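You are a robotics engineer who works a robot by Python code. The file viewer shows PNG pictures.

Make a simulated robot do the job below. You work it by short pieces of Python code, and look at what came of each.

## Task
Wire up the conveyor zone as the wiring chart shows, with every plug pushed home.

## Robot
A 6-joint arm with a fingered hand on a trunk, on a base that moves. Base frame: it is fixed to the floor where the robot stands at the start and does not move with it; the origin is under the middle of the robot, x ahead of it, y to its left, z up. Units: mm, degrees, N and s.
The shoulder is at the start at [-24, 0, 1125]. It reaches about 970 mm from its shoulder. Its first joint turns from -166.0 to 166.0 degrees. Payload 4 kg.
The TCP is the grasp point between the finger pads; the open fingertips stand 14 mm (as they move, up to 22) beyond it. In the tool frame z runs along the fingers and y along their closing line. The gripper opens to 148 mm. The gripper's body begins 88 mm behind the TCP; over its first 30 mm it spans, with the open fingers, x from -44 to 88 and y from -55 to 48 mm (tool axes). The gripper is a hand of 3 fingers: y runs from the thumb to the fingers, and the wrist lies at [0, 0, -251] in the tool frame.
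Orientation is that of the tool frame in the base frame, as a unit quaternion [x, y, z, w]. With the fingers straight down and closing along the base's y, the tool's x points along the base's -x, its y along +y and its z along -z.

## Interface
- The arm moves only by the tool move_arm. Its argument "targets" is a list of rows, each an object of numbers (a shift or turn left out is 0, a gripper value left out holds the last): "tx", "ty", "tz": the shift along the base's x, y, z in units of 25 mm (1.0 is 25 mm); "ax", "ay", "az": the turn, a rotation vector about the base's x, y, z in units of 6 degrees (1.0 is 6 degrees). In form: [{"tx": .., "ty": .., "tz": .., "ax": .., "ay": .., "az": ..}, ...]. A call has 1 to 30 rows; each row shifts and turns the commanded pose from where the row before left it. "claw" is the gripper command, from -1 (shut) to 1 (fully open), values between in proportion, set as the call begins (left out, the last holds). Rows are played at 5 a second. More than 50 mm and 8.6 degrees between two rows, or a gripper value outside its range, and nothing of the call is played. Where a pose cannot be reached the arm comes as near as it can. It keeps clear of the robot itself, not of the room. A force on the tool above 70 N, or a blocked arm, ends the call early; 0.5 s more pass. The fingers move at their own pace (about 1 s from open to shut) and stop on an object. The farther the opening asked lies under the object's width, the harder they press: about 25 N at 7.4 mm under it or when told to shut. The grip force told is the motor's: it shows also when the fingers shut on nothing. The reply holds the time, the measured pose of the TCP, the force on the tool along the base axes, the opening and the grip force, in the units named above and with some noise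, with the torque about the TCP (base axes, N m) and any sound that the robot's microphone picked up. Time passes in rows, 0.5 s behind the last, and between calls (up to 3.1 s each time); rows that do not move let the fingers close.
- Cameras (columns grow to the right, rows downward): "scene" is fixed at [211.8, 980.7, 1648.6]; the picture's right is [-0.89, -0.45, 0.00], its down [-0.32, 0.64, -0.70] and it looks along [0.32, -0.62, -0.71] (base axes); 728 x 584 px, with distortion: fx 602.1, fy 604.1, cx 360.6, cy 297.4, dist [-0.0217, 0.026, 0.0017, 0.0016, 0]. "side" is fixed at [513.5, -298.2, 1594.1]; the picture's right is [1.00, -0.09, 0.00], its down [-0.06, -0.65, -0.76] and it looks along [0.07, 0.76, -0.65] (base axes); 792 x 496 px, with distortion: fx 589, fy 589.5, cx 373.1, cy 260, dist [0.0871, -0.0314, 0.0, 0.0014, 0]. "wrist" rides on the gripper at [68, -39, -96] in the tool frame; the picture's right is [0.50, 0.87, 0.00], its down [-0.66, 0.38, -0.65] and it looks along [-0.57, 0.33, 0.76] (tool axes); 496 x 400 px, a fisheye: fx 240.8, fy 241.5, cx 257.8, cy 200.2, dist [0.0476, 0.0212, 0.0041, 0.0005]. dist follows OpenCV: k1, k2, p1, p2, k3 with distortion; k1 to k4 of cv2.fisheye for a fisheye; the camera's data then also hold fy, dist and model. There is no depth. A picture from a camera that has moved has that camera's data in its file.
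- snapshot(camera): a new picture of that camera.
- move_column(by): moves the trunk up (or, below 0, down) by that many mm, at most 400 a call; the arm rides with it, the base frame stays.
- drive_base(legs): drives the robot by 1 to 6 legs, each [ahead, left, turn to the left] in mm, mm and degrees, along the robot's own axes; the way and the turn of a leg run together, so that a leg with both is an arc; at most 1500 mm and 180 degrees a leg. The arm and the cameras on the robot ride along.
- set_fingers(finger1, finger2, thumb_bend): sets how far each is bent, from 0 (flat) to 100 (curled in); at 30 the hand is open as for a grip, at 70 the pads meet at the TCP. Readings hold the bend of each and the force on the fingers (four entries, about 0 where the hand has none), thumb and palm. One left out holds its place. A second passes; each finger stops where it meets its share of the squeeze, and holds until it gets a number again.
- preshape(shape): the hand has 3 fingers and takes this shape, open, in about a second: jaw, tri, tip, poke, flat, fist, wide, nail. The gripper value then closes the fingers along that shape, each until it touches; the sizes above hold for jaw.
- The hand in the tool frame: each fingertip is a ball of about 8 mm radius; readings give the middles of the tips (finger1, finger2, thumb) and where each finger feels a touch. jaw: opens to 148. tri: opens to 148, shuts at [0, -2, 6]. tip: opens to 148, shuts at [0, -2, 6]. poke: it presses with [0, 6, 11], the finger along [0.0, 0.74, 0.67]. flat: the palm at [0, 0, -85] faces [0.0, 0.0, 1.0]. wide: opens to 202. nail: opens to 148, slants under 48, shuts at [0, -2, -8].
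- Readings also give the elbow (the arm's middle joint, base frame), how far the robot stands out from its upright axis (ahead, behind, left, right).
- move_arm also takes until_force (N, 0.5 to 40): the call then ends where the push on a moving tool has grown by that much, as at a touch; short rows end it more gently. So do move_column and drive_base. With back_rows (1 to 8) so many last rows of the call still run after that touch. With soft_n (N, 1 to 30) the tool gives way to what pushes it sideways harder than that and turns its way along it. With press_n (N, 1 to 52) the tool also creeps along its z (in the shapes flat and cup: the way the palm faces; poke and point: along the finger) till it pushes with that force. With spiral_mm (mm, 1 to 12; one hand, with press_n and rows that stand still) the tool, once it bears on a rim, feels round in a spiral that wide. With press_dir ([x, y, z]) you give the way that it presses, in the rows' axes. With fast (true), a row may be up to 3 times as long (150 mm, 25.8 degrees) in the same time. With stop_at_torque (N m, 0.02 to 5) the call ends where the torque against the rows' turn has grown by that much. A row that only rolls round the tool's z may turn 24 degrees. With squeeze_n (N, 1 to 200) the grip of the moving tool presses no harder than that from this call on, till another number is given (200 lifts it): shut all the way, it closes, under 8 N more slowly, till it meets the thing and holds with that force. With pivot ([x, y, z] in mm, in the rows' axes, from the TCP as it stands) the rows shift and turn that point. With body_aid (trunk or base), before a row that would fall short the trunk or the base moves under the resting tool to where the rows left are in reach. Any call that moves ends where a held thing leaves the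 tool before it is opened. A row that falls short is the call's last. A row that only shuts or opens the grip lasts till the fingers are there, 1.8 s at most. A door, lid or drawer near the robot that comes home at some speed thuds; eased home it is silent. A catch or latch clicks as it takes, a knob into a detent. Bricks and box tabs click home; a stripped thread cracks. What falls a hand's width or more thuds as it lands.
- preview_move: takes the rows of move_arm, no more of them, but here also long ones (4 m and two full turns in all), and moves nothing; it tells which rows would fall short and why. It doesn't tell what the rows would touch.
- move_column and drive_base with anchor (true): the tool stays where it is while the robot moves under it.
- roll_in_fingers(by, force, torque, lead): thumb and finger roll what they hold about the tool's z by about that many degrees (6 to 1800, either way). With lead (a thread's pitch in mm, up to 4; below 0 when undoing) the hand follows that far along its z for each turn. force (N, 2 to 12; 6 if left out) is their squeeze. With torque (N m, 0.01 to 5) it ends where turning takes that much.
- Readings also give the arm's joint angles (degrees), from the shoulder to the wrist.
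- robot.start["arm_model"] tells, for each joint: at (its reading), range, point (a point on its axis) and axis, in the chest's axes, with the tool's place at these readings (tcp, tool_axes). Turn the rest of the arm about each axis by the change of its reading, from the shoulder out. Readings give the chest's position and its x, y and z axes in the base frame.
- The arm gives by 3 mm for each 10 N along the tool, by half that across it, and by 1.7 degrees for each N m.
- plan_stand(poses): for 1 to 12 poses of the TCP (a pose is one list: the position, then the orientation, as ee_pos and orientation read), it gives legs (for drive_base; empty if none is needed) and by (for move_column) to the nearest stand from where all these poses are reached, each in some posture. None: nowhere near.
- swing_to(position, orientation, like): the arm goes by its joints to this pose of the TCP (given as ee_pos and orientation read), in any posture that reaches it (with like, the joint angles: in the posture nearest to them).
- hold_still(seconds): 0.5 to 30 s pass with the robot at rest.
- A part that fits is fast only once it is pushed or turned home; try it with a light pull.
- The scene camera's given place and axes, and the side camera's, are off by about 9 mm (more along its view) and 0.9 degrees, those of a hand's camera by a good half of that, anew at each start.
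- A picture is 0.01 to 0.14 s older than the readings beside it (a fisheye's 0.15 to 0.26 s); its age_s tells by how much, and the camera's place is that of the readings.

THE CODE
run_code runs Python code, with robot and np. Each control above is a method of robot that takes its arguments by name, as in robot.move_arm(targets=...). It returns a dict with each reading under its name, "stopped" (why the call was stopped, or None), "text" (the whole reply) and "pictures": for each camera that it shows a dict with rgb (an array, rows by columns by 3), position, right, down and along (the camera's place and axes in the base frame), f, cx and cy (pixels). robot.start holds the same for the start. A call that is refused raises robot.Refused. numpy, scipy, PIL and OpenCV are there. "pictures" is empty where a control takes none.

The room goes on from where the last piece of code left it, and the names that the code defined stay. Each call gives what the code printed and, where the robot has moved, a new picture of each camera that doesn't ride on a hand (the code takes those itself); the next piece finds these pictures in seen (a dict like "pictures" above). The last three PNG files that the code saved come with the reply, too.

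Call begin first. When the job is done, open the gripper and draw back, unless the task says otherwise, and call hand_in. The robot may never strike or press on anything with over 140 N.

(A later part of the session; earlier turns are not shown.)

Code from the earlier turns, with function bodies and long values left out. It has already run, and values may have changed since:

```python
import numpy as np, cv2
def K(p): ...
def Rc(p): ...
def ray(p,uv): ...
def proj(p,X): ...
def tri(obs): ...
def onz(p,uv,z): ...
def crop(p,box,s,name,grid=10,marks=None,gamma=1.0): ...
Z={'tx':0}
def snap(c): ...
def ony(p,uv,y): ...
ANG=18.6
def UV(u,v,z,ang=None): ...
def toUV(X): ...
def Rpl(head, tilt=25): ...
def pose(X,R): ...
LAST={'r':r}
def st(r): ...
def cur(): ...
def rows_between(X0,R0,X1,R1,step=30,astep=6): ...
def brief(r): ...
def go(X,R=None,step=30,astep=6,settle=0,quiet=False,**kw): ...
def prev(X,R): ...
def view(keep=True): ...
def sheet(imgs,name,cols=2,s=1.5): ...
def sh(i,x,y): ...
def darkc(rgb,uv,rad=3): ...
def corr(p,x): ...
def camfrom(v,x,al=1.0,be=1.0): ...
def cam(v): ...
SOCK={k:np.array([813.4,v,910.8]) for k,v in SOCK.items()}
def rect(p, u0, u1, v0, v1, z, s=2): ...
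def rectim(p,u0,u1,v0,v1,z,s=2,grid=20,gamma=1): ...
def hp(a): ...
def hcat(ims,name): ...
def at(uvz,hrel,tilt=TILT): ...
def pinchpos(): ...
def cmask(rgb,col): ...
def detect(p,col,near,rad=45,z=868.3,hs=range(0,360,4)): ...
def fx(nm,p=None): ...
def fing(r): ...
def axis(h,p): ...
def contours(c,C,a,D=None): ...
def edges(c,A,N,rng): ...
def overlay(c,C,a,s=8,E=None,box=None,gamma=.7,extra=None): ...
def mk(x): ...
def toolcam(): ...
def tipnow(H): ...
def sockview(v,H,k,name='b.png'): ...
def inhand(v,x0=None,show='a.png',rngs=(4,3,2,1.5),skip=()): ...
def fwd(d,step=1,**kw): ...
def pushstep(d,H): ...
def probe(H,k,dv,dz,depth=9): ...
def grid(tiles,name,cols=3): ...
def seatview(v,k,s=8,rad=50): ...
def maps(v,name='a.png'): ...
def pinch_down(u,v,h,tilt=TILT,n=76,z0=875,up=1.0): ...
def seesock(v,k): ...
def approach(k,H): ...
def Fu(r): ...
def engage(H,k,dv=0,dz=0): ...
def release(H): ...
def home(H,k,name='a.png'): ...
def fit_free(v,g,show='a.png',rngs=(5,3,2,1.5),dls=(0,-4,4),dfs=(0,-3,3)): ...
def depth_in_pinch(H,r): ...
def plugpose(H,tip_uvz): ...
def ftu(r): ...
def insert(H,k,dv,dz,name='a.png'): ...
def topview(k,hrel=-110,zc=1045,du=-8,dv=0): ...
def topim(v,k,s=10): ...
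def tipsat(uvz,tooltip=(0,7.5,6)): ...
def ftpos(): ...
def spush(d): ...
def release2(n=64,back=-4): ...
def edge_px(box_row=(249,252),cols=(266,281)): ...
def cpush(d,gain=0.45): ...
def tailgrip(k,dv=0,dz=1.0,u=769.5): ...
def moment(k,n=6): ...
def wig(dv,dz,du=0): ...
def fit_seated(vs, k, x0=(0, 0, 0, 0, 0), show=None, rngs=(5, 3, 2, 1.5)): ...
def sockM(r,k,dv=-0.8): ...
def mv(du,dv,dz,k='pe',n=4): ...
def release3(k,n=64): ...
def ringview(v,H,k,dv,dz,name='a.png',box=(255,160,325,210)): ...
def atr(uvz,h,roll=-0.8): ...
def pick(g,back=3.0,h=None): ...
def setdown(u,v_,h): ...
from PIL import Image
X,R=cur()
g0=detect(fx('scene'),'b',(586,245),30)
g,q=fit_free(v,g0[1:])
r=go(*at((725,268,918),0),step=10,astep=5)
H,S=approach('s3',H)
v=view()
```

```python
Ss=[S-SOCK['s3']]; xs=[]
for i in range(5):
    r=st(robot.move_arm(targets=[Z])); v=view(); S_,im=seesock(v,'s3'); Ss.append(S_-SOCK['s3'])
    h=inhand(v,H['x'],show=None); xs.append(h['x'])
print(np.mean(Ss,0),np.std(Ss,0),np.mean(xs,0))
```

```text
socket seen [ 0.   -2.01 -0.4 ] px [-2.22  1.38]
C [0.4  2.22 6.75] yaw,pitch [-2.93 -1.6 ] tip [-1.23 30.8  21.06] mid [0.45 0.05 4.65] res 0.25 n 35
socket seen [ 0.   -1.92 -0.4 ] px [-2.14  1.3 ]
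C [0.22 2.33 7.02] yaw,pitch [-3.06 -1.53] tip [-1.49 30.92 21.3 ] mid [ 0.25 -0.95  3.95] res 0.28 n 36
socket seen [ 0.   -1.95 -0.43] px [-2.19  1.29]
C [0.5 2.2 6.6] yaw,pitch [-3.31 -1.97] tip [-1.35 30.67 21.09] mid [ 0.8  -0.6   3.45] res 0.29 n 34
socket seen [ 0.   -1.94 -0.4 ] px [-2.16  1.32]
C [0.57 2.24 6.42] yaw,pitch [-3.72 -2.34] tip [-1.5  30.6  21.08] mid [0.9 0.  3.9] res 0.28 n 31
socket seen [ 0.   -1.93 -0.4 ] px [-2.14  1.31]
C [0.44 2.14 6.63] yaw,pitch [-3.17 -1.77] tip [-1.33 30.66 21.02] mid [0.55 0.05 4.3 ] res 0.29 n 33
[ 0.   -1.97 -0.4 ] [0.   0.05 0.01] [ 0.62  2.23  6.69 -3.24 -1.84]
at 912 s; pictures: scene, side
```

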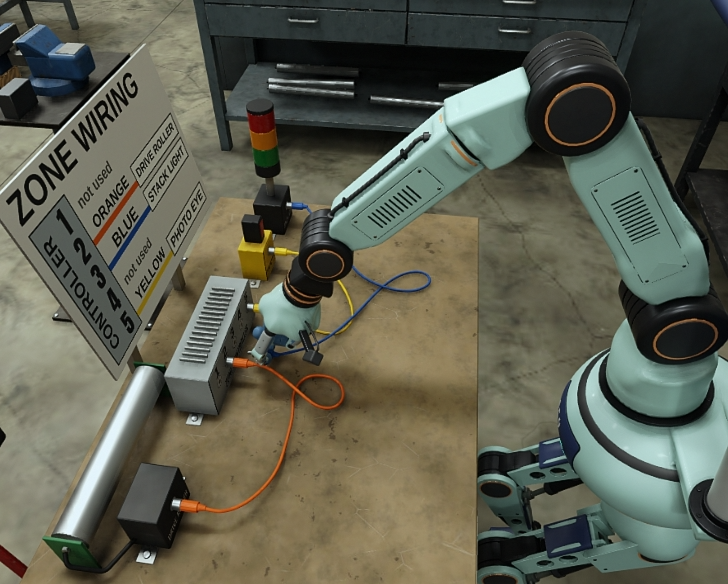

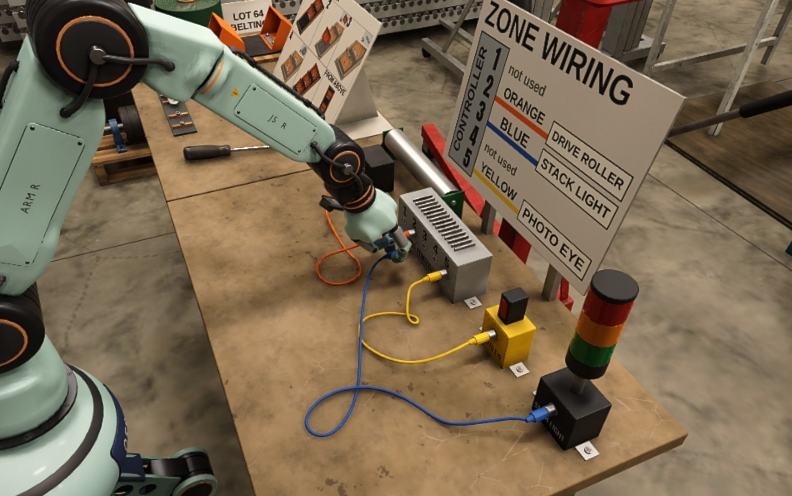

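```python
H=inhand(v,np.mean(xs,0),show=None)
r=probe(H,'s3',-1.0,-0.2)
v=view(); crop(cam(v),(220,145,330,215),9,None,10,None,.45).save('a.png'); print(sockM(r,'s3'))
```

```text
C [0.44 2.13 6.62] yaw,pitch [-3.13 -1.72] tip [-1.31 30.67 20.99] mid [0.55 0.05 4.3 ] res 0.29 n 33
probe -1.0 -0.2 tip [ 4.23 -0.94 -0.86] F [-1.67 -0.06  0.31] contact u 3.1 True
(array([-1.67, -0.06,  0.31]), array([-12.47,  28.  ,  -8.92]))
at 919 s; pictures: scene, side, a.png
```

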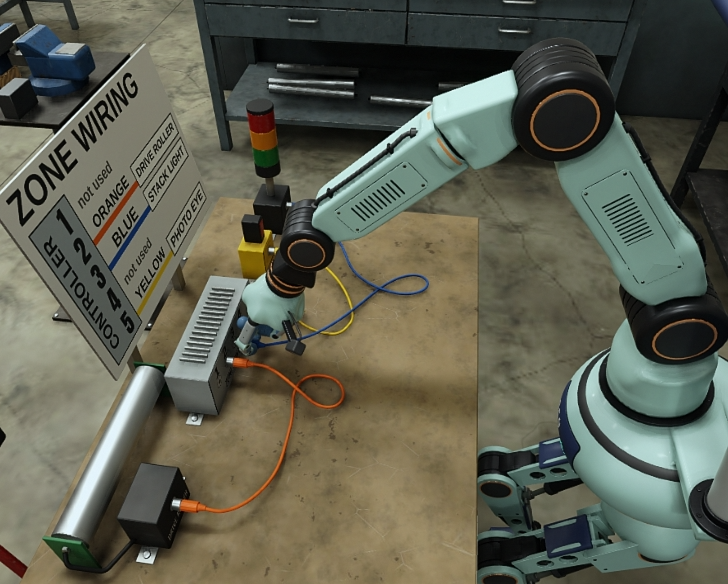

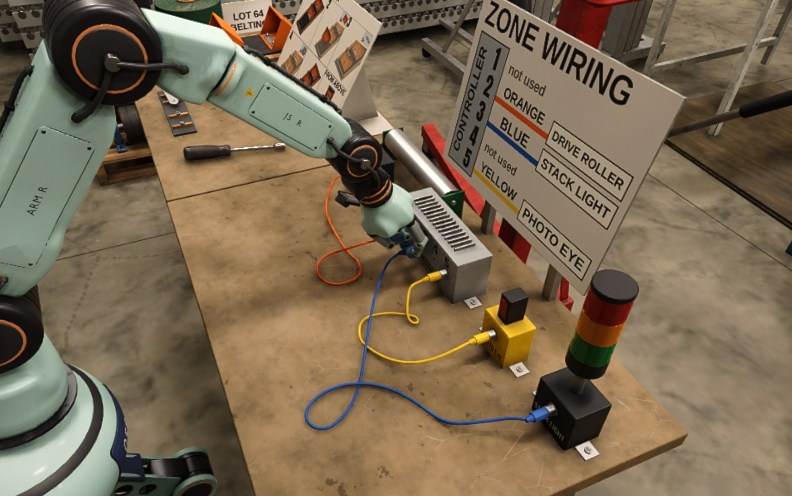

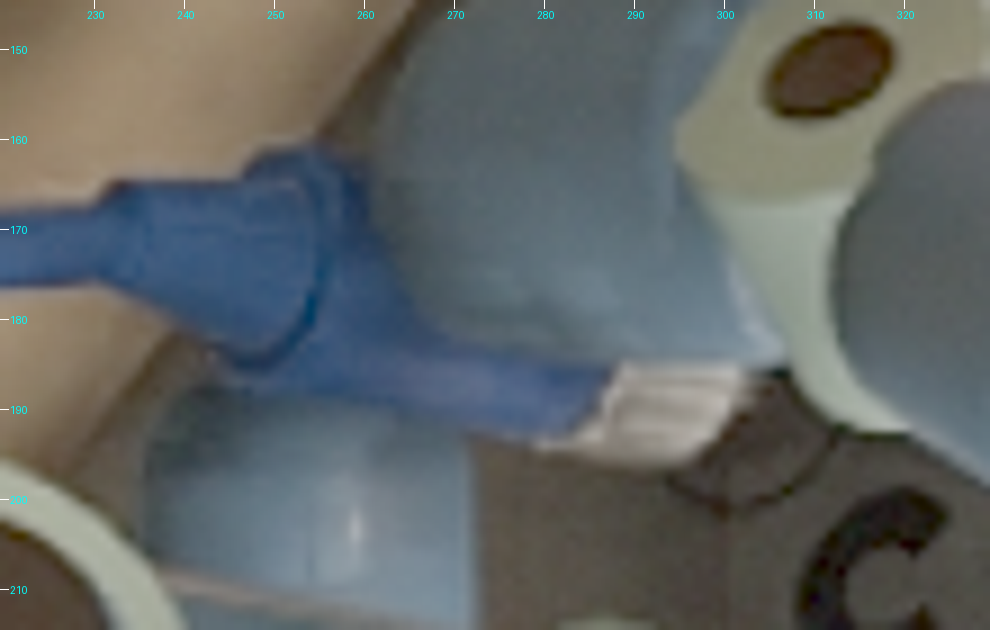

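```python
def pushin(H,k,name='a.png'):
    r=LAST['r']; u0=[ftu(r)]
    r=pushstep(3,H); u0.append(ftu(r))
    r=st(robot.set_fingers(finger1=82,finger2=82)); fing(r); u0=np.mean(u0+[ftu(r)])
    tiles=[];sn=0
    for i in range(16):
        r=pushstep(2,H); adv=ftu(r)-u0
        if sn or 'snap' in r['text']: sn+=1
        vv=view(); tiles.append(crop(cam(vv),(220,145,320,210),5,None,10,None,.45)); print('     adv %.1f'%adv,vv['r'].get('touch')[:2] if vv['r'].get('touch') else None, sockM(r,k)[1].round())
        if not sn and 'snap' in vv['r']['text']: sn=1
        if r['stopped'] or Fu(r)<-16.5 or sn>=5 or (sn>=3 and Fu(r)<-12.5): break
        if not sn and (adv>6.5 or (adv>4.5 and Fu(r)>-9)): print('sliding?'); break
    grid(tiles[-12:],name,4)
    print('snap',sn); return sn
sn=pushin(H,'s3')
```

```text
tip [820.16 265.58 910.24] F [-4.48  0.24  0.57] ft [ 0.6  -1.2   2.35] ff [10.2, 10.3] [] None
bend [71.0, 71.0, 100.0] tips [[10.9, -2.7, 1.4], [-10.7, -3.3, 1.1]] ff [11.9, 12.4, 0.0] touch [[7.2, -3.2, 2.8], [-5.9, -2.7, 4.5], None] F [-3.43 -0.16  0.41] None
tip [821.79 264.74 911.07] F [-5.66  0.16  0.49] ft [ 0.1  -3.    1.25] ff [12.2, 12.4] [] None
     adv 0.7 [[6.9, -3.0, 3.0], [-5.6, -4.2, 2.8]] [ 33. -11.  11.]
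tip [822.52 264.71 910.77] F [-5.69  0.04  0.42] ft [-0.15 -3.35  0.85] ff [12.1, 12.5] [] None
     adv 0.9 [[7.5, -2.7, 2.6], [-6.5, -4.1, 2.5]] [-32.  11. -25.]
tip [823.7  266.   910.37] F [-7.78 -0.01  0.78] ft [ 0.75 -4.2   0.4 ] ff [12.2, 12.7] [] None
     adv 1.1 [[6.4, -3.8, 1.9], [-5.3, -4.5, 2.5]] [ -9. -17. -15.]
tip [825.08 265.45 910.23] F [-9.71 -0.47  1.38] ft [ 0.75 -4.95 -0.05] ff [12.6, 13.0] [] None
     adv 1.6 [[6.9, -4.7, 2.4], [-6.1, -5.9, 2.8]] [-45.   2.  54.]
tip [826.25 265.48 910.33] F [-10.21  -0.2    1.78] ft [ 0.95 -5.4  -0.1 ] ff [13.0, 13.1] [] None
     adv 2.3 [[7.8, -4.8, 1.4], [-6.5, -5.7, 1.3]] [-21.  21. -24.]
tip [828.38 264.44 910.63] F [-12.13   0.05   1.44] ft [ 1.1  -6.75 -0.1 ] ff [13.4, 13.1] [] None
     adv 3.2 [[6.6, -6.4, 0.4], [-5.0, -7.6, 1.7]] [ -2.  -4. -44.]
tip [830.12 264.25 911.47] F [-12.84   0.23   1.41] ft [ 0.8  -6.55 -0.5 ] ff [13.8, 13.6] [] None
     adv 5.0 [[7.3, -7.3, 1.4], [-4.8, -8.8, 2.3]] [-31.  19. -31.]
tip [832.71 264.71 910.61] F [-10.31   0.35   1.01] ft [ 0.8  -6.55 -0.5 ] ff [14.1, 13.7] ['heard: snap'] None
     adv 7.6 [[6.8, -7.8, 1.1], [-4.8, -7.8, 2.2]] [-22.  -0.   4.]
tip [834.49 264.78 910.99] F [-11.49   0.46   1.37] ft [ 1.05 -6.8  -0.4 ] ff [14.0, 13.2] [] None
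     adv 9.2 [[7.3, -7.3, 1.7], [-5.3, -7.7, 1.8]] [21. -2. 32.]
tip [834.55 266.12 910.31] F [-14.36   0.7    2.14] ft [ 0.8  -6.95 -0.55] ff [14.4, 13.6] [] None
     adv 9.1 [[7.0, -6.8, 1.1], [-5.6, -7.5, 1.0]] [-15.  48.  16.]
snap 3
at 937 s; pictures: scene, side, a.png
```

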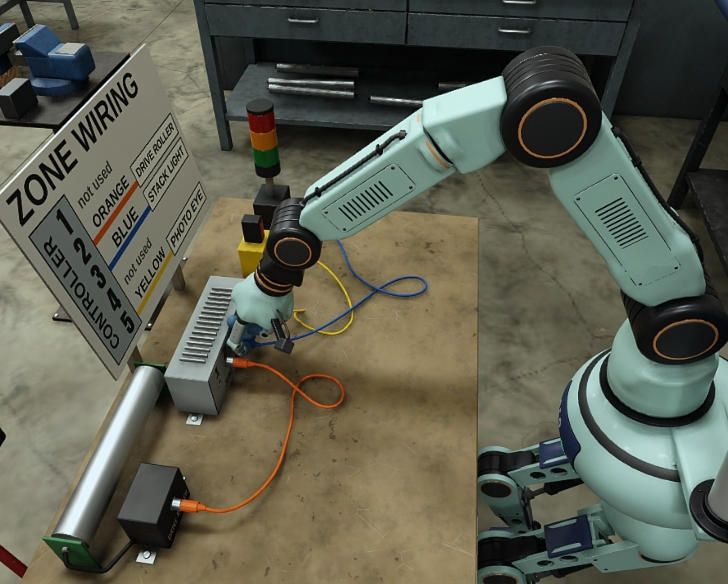

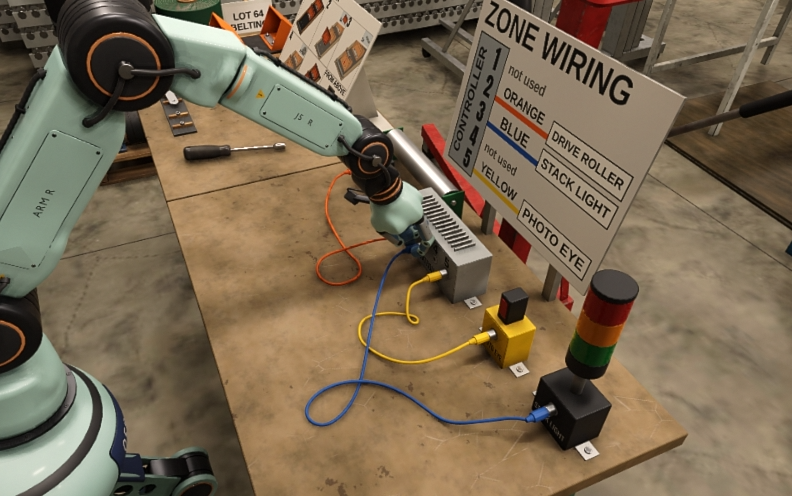

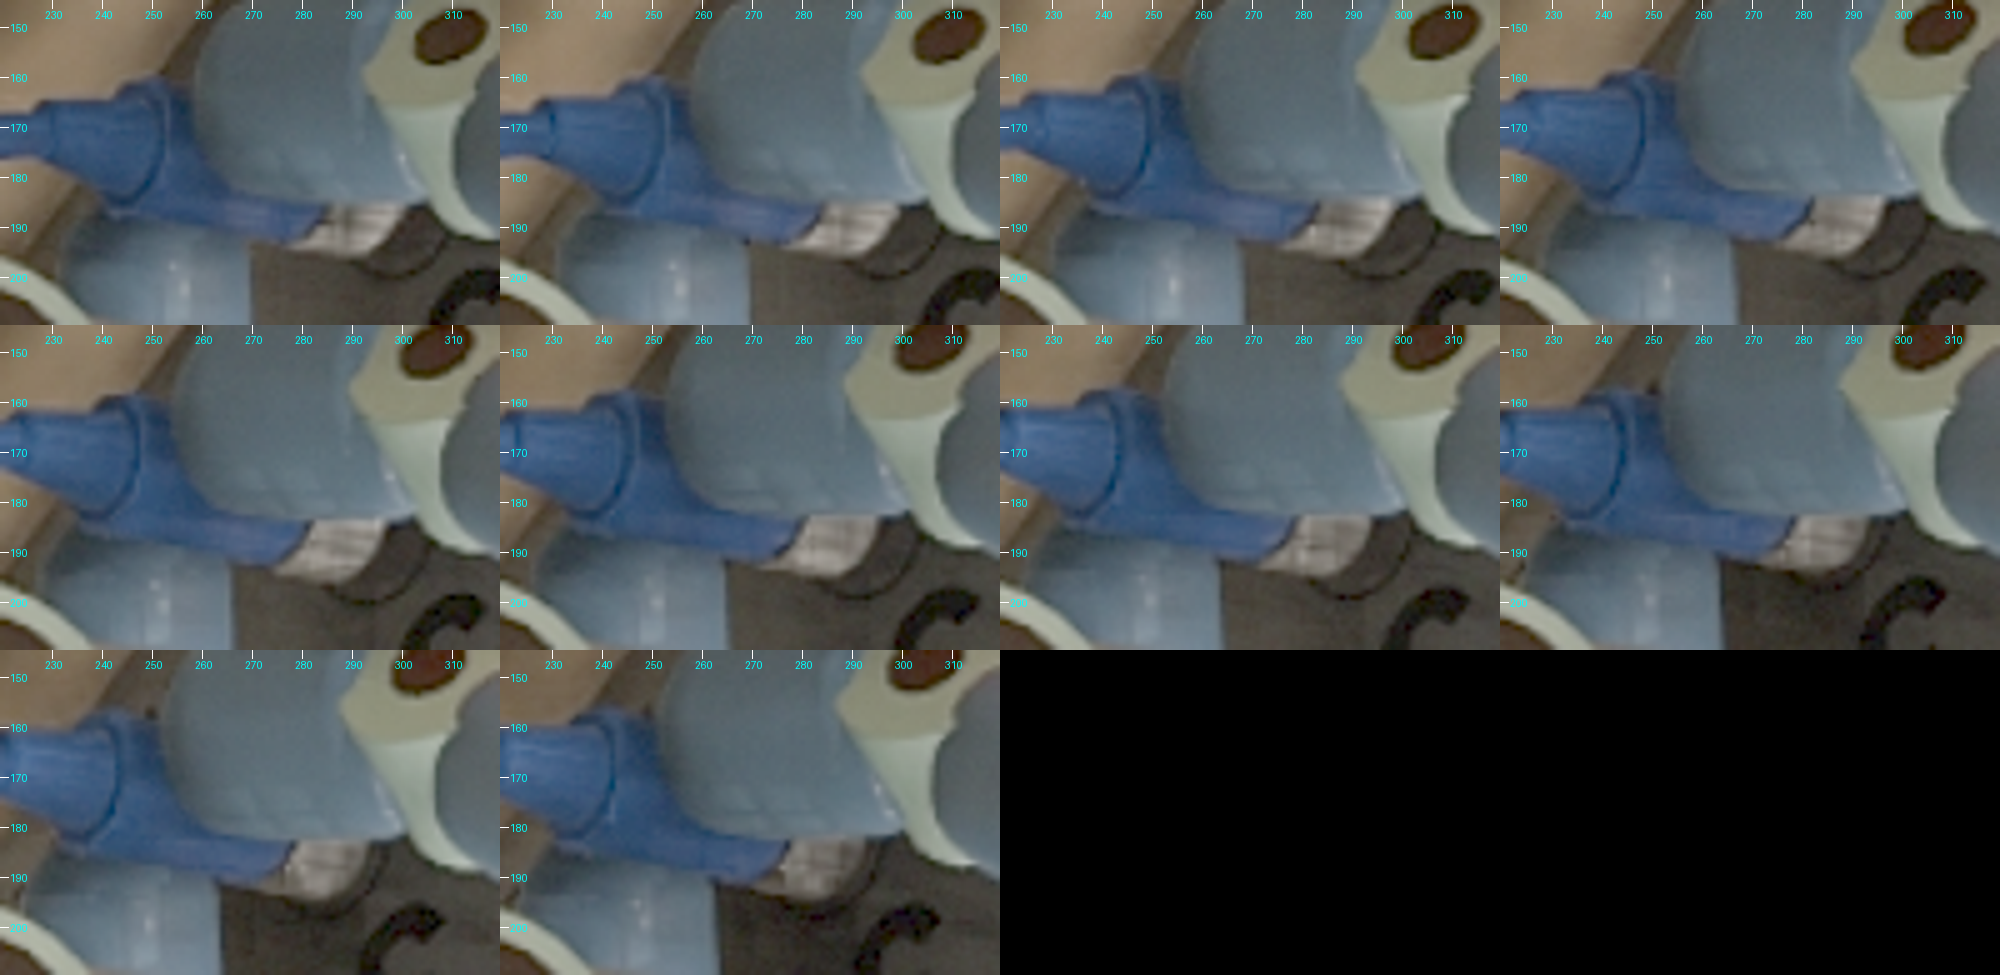

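```python
r=release3('s3')
if r['stopped']:
    print('stopped on the way up'); fing(r)
else:
    X,R=topview('s3',du=-6)
    r=go(X+UV(-30,0,50),R,step=15); r=go(X,R,step=10,settle=2)
    v=view(); ims=[topim(v,'s3')]
    X,R=topview('s2',du=-6); r=go(X,R,step=10,settle=2); v=view(); ims.insert(0,topim(v,'s2'))
    X,R=topview('s5',du=-6); r=go(X,R,step=15,settle=2); v=view(); ims.append(topim(v,'s5'))
    hcat(ims,'a.png')
```

```text
mv [-4.  -0.2 -0.1] tips [790.8  265.45 913.72] F [-8.99 -0.48  1.28] M [-7. 10. 29.] [13.4, 14.1, 0.1] [] None
mv [-3.1 -0.3  0.1] tips [791.3  264.98 914.51] F [-5.19  0.03  1.83] M [ 8. 39. -4.] [14.0, 14.1, 0.0] [] None
mv [-1.5  0.   0.4] tips [790.28 266.18 914.2 ] F [-4.53 -0.19  1.02] M [-27.  10. -22.] [13.4, 13.6, 0.0] [] None
mv [-1.5  0.2  0.1] tips [789.21 264.32 915.53] F [-2.98 -0.29  1.05] M [-15.  54.  24.] [13.2, 13.5, 0.0] [] None
bend [64.0, 66.0, 100.0] tips [[16.9, 8.7, 3.7], [-12.9, 8.1, 5.9]] ff [0.1, 4.1, 0.0] touch [None, [-27.5, 23.8, -4.6], None] F [-1.5  -0.53  0.17] None
tips [800.79 265.35 913.82] F [-0.07  0.13  0.09] [[16.8, 9.0, 7.0], [-17.1, 9.2, 5.3]] [0.0, 0.0, 0.0] [] None
bend [62.0, 62.0, 99.0] tips [[19.9, 12.0, 6.4], [-20.2, 10.7, 5.7]] ff [0.0, 0.1, 0.1] touch None F [-0.23 -0.01  0.  ] None
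t 948.1 uvz [785.2  264.89 932.5 ] F [-0.5   0.38 -0.8 ] J [-3.5, 19.3, 0.0, 99.8, -1.5, 25.3, 0.9] stop None []
t 949.3 uvz [767.93 264.69 960.5 ] F [ 0.06 -0.13 -0.1 ] J [-3.5, 15.0, 0.0, 101.6, -1.5, 27.7, 0.8] stop None []
t 953.6 uvz [706.16 248.23 996.7 ] F [ 0.16 -0.47 -0.9 ] J [-2.0, 17.2, 0.0, 87.2, -0.2, 65.1, 111.8] stop None []
t 955.6 uvz [736.8  246.78 946.7 ] F [-0.11  0.12 -0.06] J [-2.0, 24.5, 0.0, 83.5, -0.7, 61.5, 111.9] stop None []
t 957.8 uvz [736.16 289.73 948.7 ] F [ 0.21 -0.04 -0.32] J [-6.3, 24.8, 0.0, 82.9, -1.1, 62.0, 116.3] stop None []
t 960.6 uvz [736.03 167.38 947.4 ] F [ 0.16  0.07 -0.09] J [6.8, 25.0, 0.0, 82.6, 1.6, 62.1, 102.1] stop None []
at 961 s; pictures: scene, side, a.png
```

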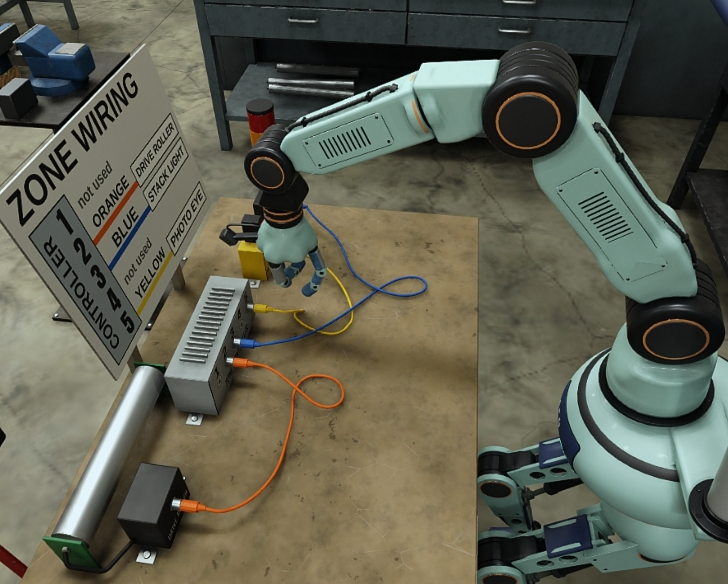

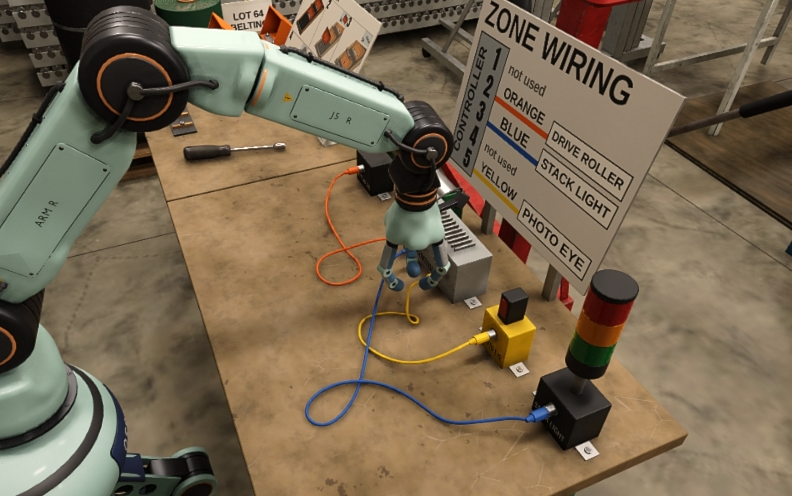

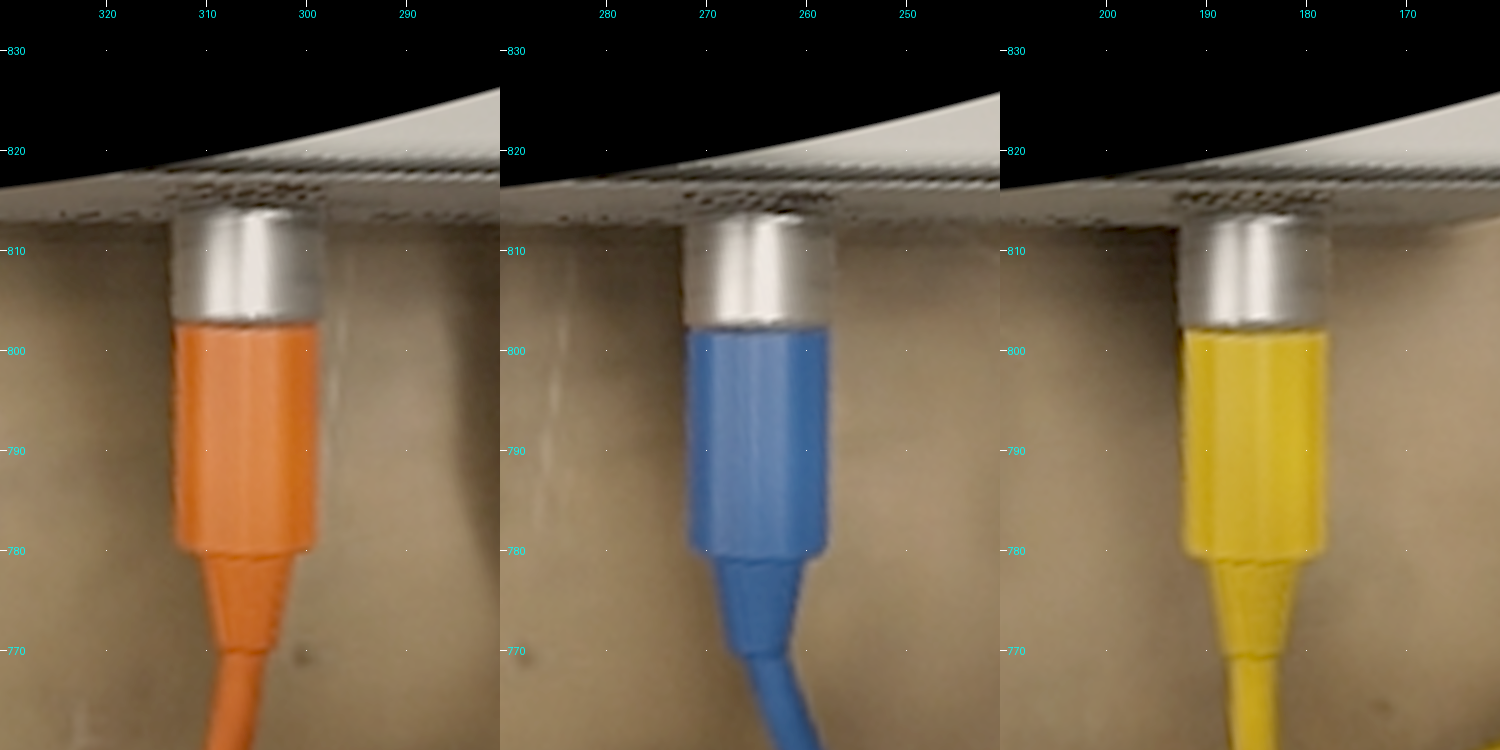

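```python
X,R=topview('pe',du=-6)
X0,R0=cur(); r=go(X0+UV(-30,0,30),step=15,quiet=True)
r=go(X+UV(-30,0,30),R,step=20,until_force=6)
r=go(X,R,step=10,settle=2,until_force=6); v=view(); ims=[topim(v,'pe')]
X0,R0=cur(); r=go(X0+UV(-90,0,20),step=20,quiet=True)
X,R=topview('sl',hrel=-150,du=-8,dv=-72)
print(toUV(X)); print(prev(X+UV(-90,0,20),R))
r=go(X+UV(-90,0,20),R,step=20,settle=1)
hcat(ims,'a.png')
```

```text
t 968.5 uvz [707.87  18.8  977.7 ] F [0.22 0.66 1.1 ] J [23.0, 25.3, 0.0, 78.2, 4.4, 66.8, 85.3] stop None []
t 970.7 uvz [735.51  18.15 947.2 ] F [-0.04  0.22  0.16] J [21.7, 31.0, 0.0, 72.9, 4.1, 66.3, 86.7] stop None []
[ 739.86 -149.84  947.49]
every row is in reach
fingertips at the last pose, as now bent (base frame): [[672.0, 44.0, 961.0], [642.0, 71.0, 961.0], [646.0, 45.0, 1005.0]]
t 974.9 uvz [ 649.83 -149.58  967.6 ] F [-0.41 -0.28 -0.6 ] J [40.8, 33.5, 0.0, 68.0, 7.4, 70.9, 106.8] stop None []
at 975 s; pictures: scene, side, a.png
```

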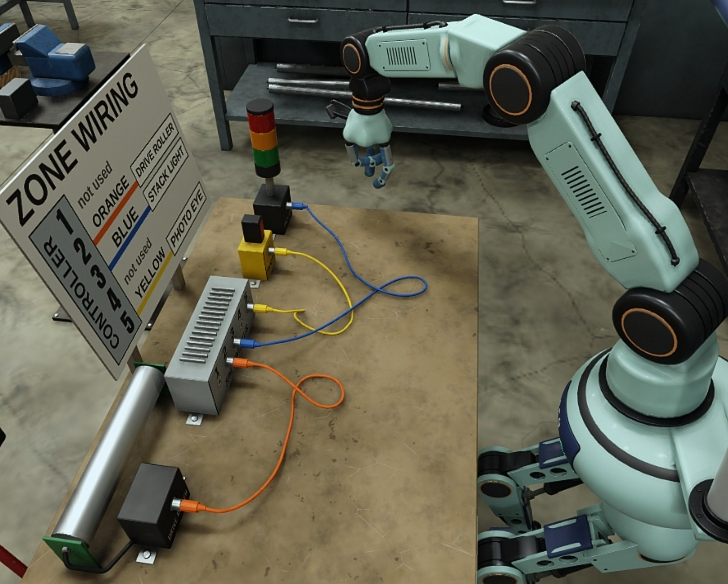

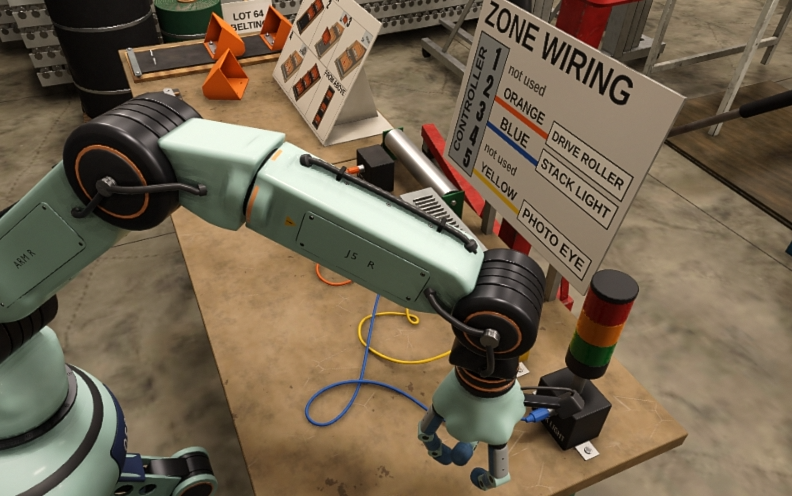

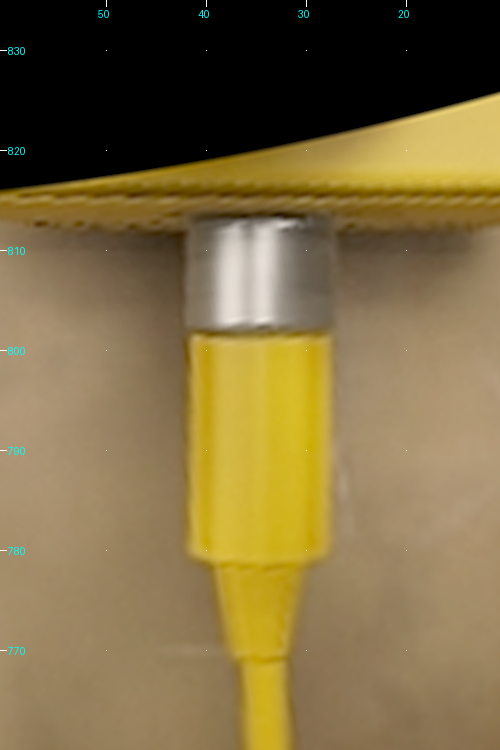

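```python
r=go(X,R,step=10,settle=2,until_force=4); v=view(); topim(v,'sl').save('a.png')
r=go(X+UV(-110,0,30),R,step=15,quiet=True)
r=go(UV(580,120,1060),Rpl(ANG-60,0),step=25,astep=5)
r=st(robot.preshape(shape='jaw'))
r=st(robot.move_arm(targets=[Z]*5,claw=1.0)); print(r['text'])
r=st(robot.hold_still(seconds=3))
p=robot.snapshot(camera='side')['pictures']['side']['rgb']; Image.fromarray(p).crop((290,120,690,480)).resize((1400,1260),Image.LANCZOS).save('b.png')
```

```text
t 979.5 uvz [ 739.42 -149.24  946.7 ] F [-0.07  0.01 -0.12] J [35.3, 49.8, 0.0, 39.4, 5.9, 82.2, 113.9] stop None []
t 986.2 uvz [ 579.17  119.51 1058.9 ] F [-0.63  1.27  0.8 ] J [17.2, -1.6, 0.0, 104.2, 3.1, 67.5, 41.3] stop None []
time_s: 988.3
ee_pos: [511.1, 297.9, 1059.2]
orientation: [0.911, 0.412, -0.002, 0.001]
contact_force: [0.4, -0.2, 0.0]
mean force: [0.08, 0.1, 0.06]
torque: [0.01, 0.01, -0.01]
gripper_width: 146.0
gripper_force: 0.1
shape: jaw
bend: [30.0, 30.0, 31.0]
finger forces: [0.0, 0.0, 0.0, 0.0, 0.0, 0.1]
fingertips: [[71.2, 41.3, 5.5], [-71.6, 41.1, 6.4], [0.3, -82.4, 5.0]]
joint angles: [17.4, -1.5, 0.0, 104.1, 3.2, 67.6, 41.2]
elbow: [179.0, 295.9, 1406.2]
joints allow a turn about the tool's z of: [130.0, -210.0]
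trunk travel left (down, up): [-195.0, 122.0]
robot x, y, heading: [123.3, 286.5, 18.2]
stands out: [465.0, 310.0, 338.0, 260.0]
chest position: [58.4, 265.1, 1049.9]
chest axes: [[0.934, 0.3082, -0.1808], [-0.3134, 0.9496, 0.0], [0.1717, 0.0567, 0.9835]]
at 991 s; pictures: scene, side, a.png, b.png
```

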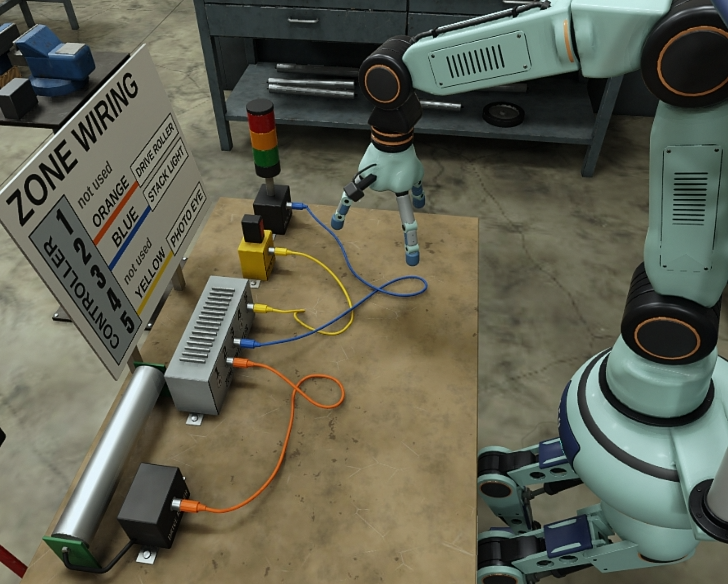

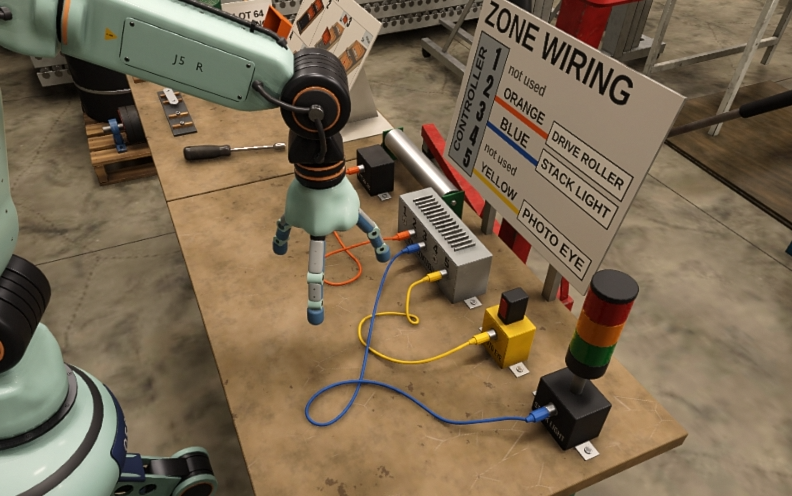

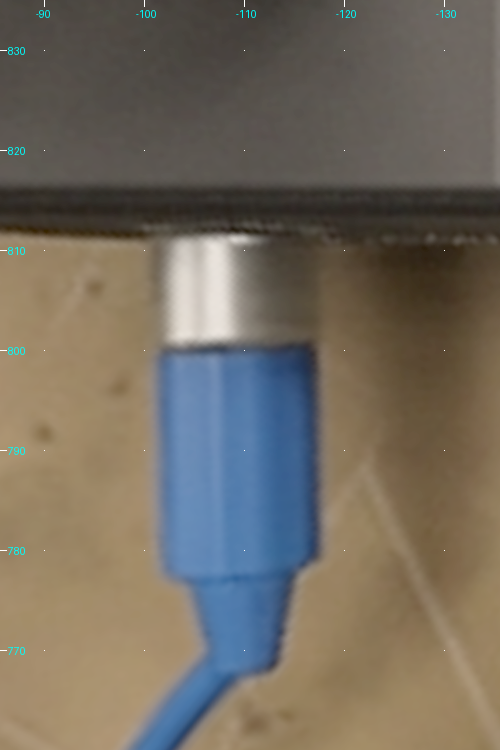

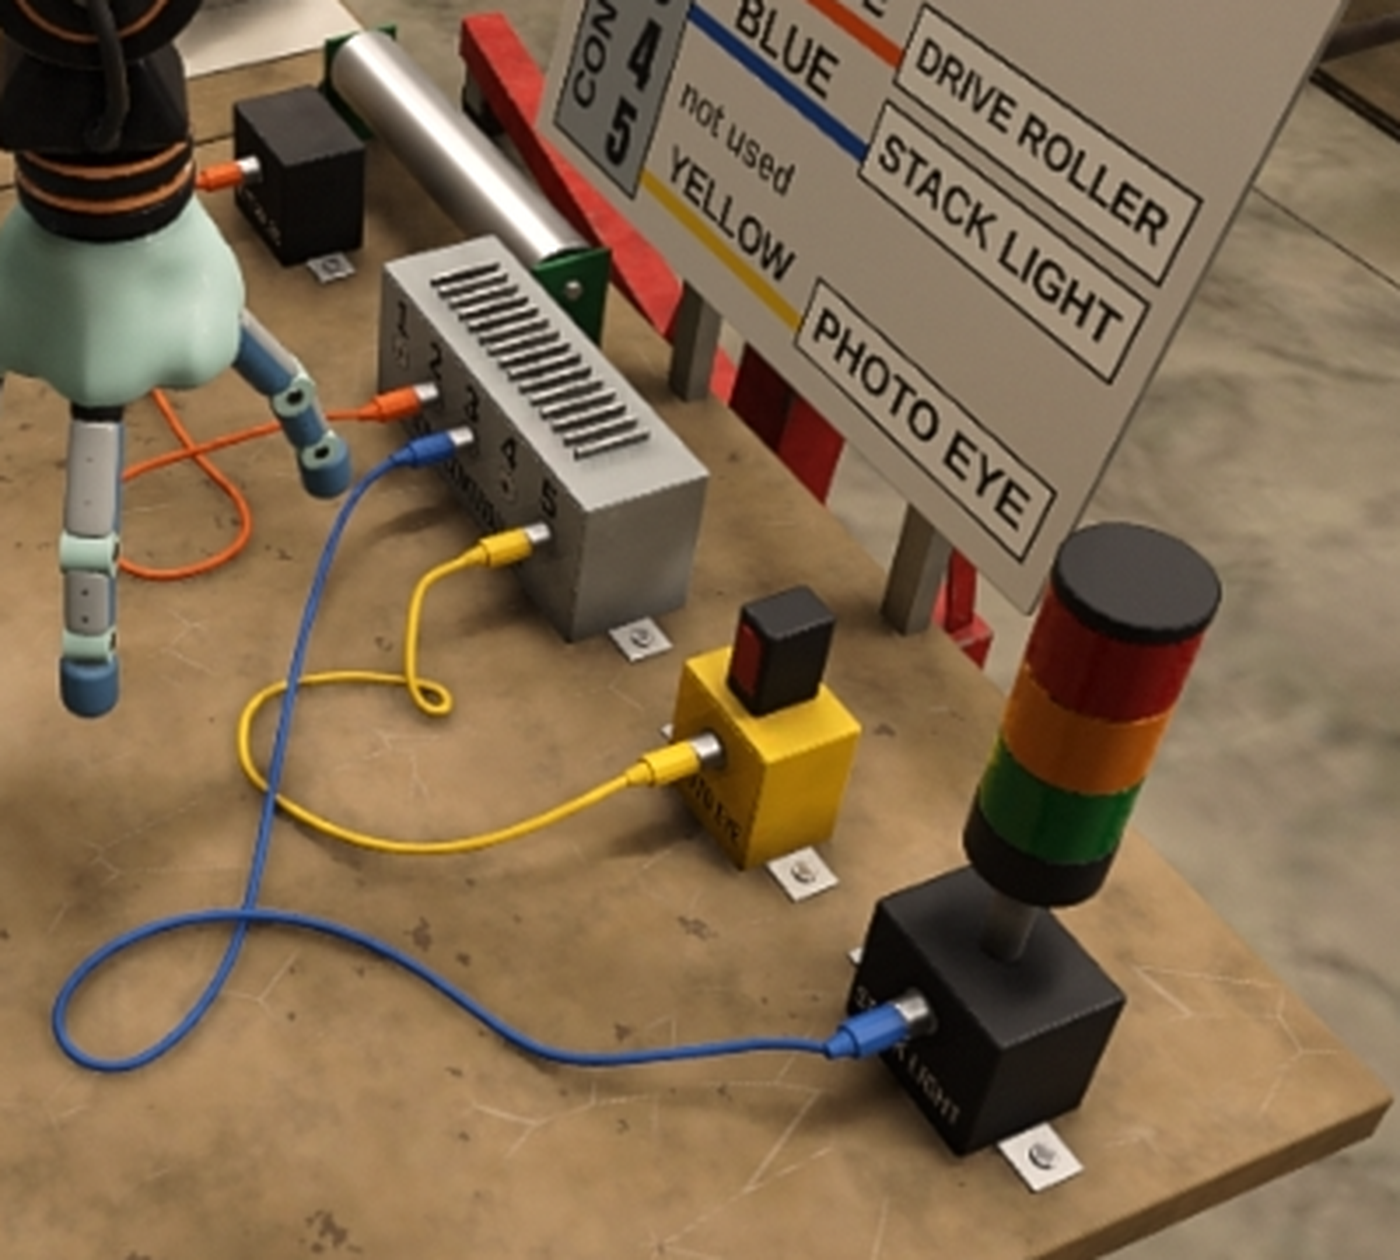

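```python
print(SOCK['sl'],SOCK['pe'])
c=cam(v); print(toUV(c['position']))
pr=proj(c,UV(*SOCK['sl'])); print(pr)
b=pr.astype(int)
a=crop(c,(b[0]-35,b[1]-35,b[0]+35,b[1]+35),12,None,10,[pr],.5)
hcat([a,rectim(c,795,825,-130,-90,910.8,24,5,.45)],'a.png')
try: print(fit_seated([v],'sl'))
except Exception as e: print(e)
```

```text
[ 814.3 -110.6  910.8] [814.3  35.6 910.8]
[ 805.77 -181.79 1044.4 ]
[140.7   83.17]
sl front offset [-2.44  0.92  0.18] yaw,pitch [-1.05  2.66] res 0.27
(array([-2.44,  0.92,  0.18, -1.05,  2.66]), [<PIL.Image.Image image mode=RGB size=581x686 at 0x7F71D3AE2DF0>])
at 991 s; pictures: a.png
```

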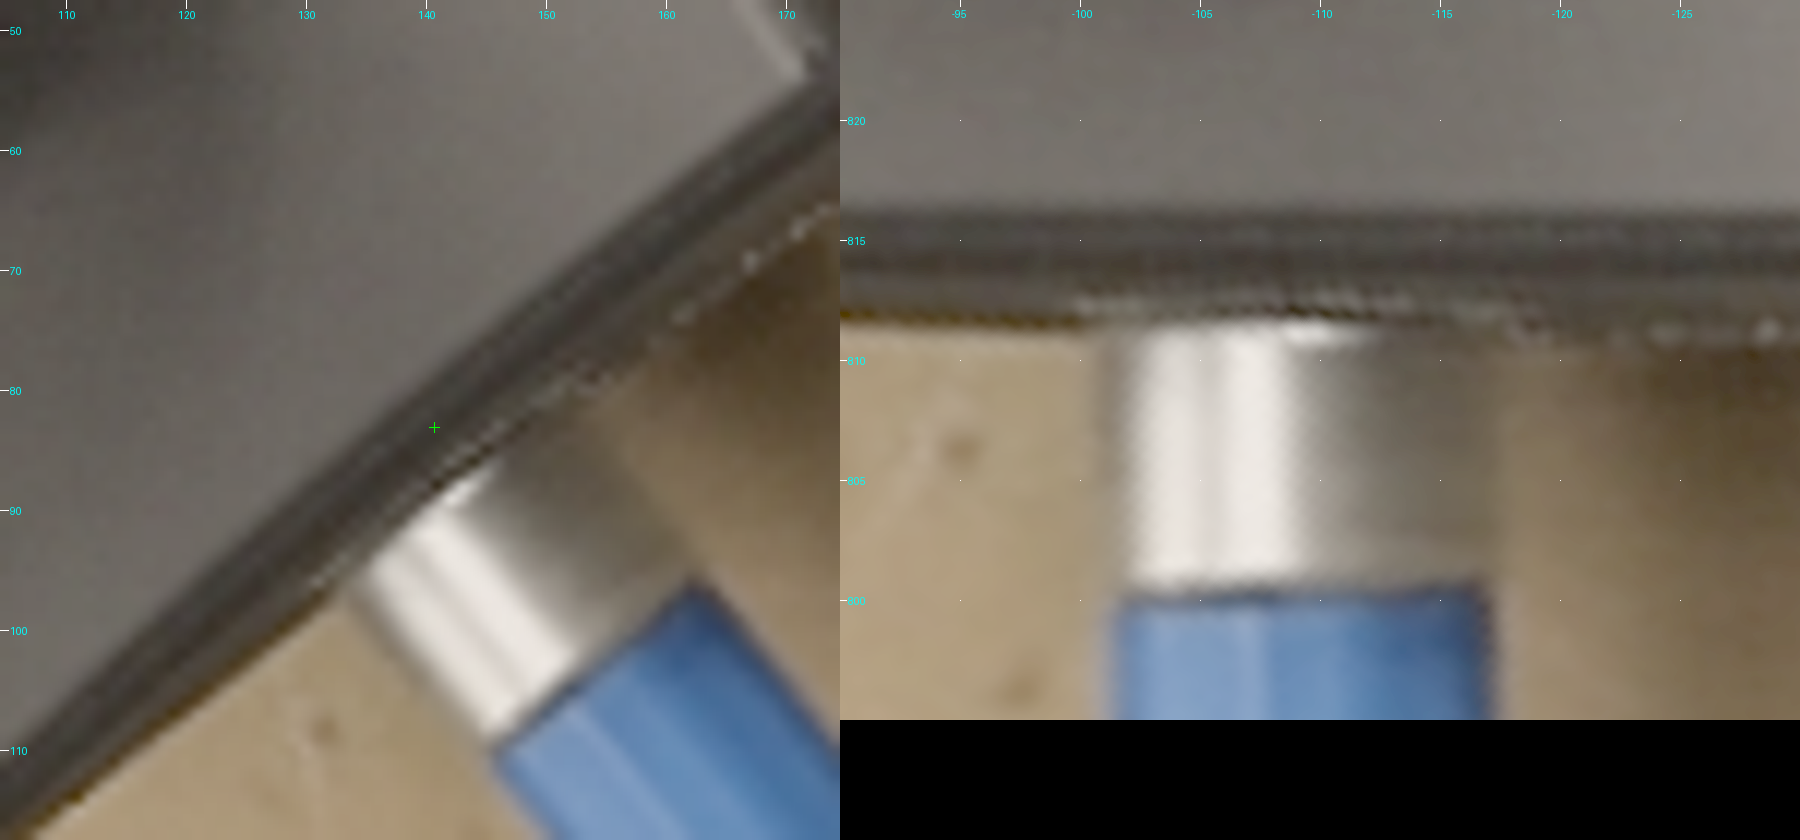

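Request:
hand_in()

```text
Handed in.
```

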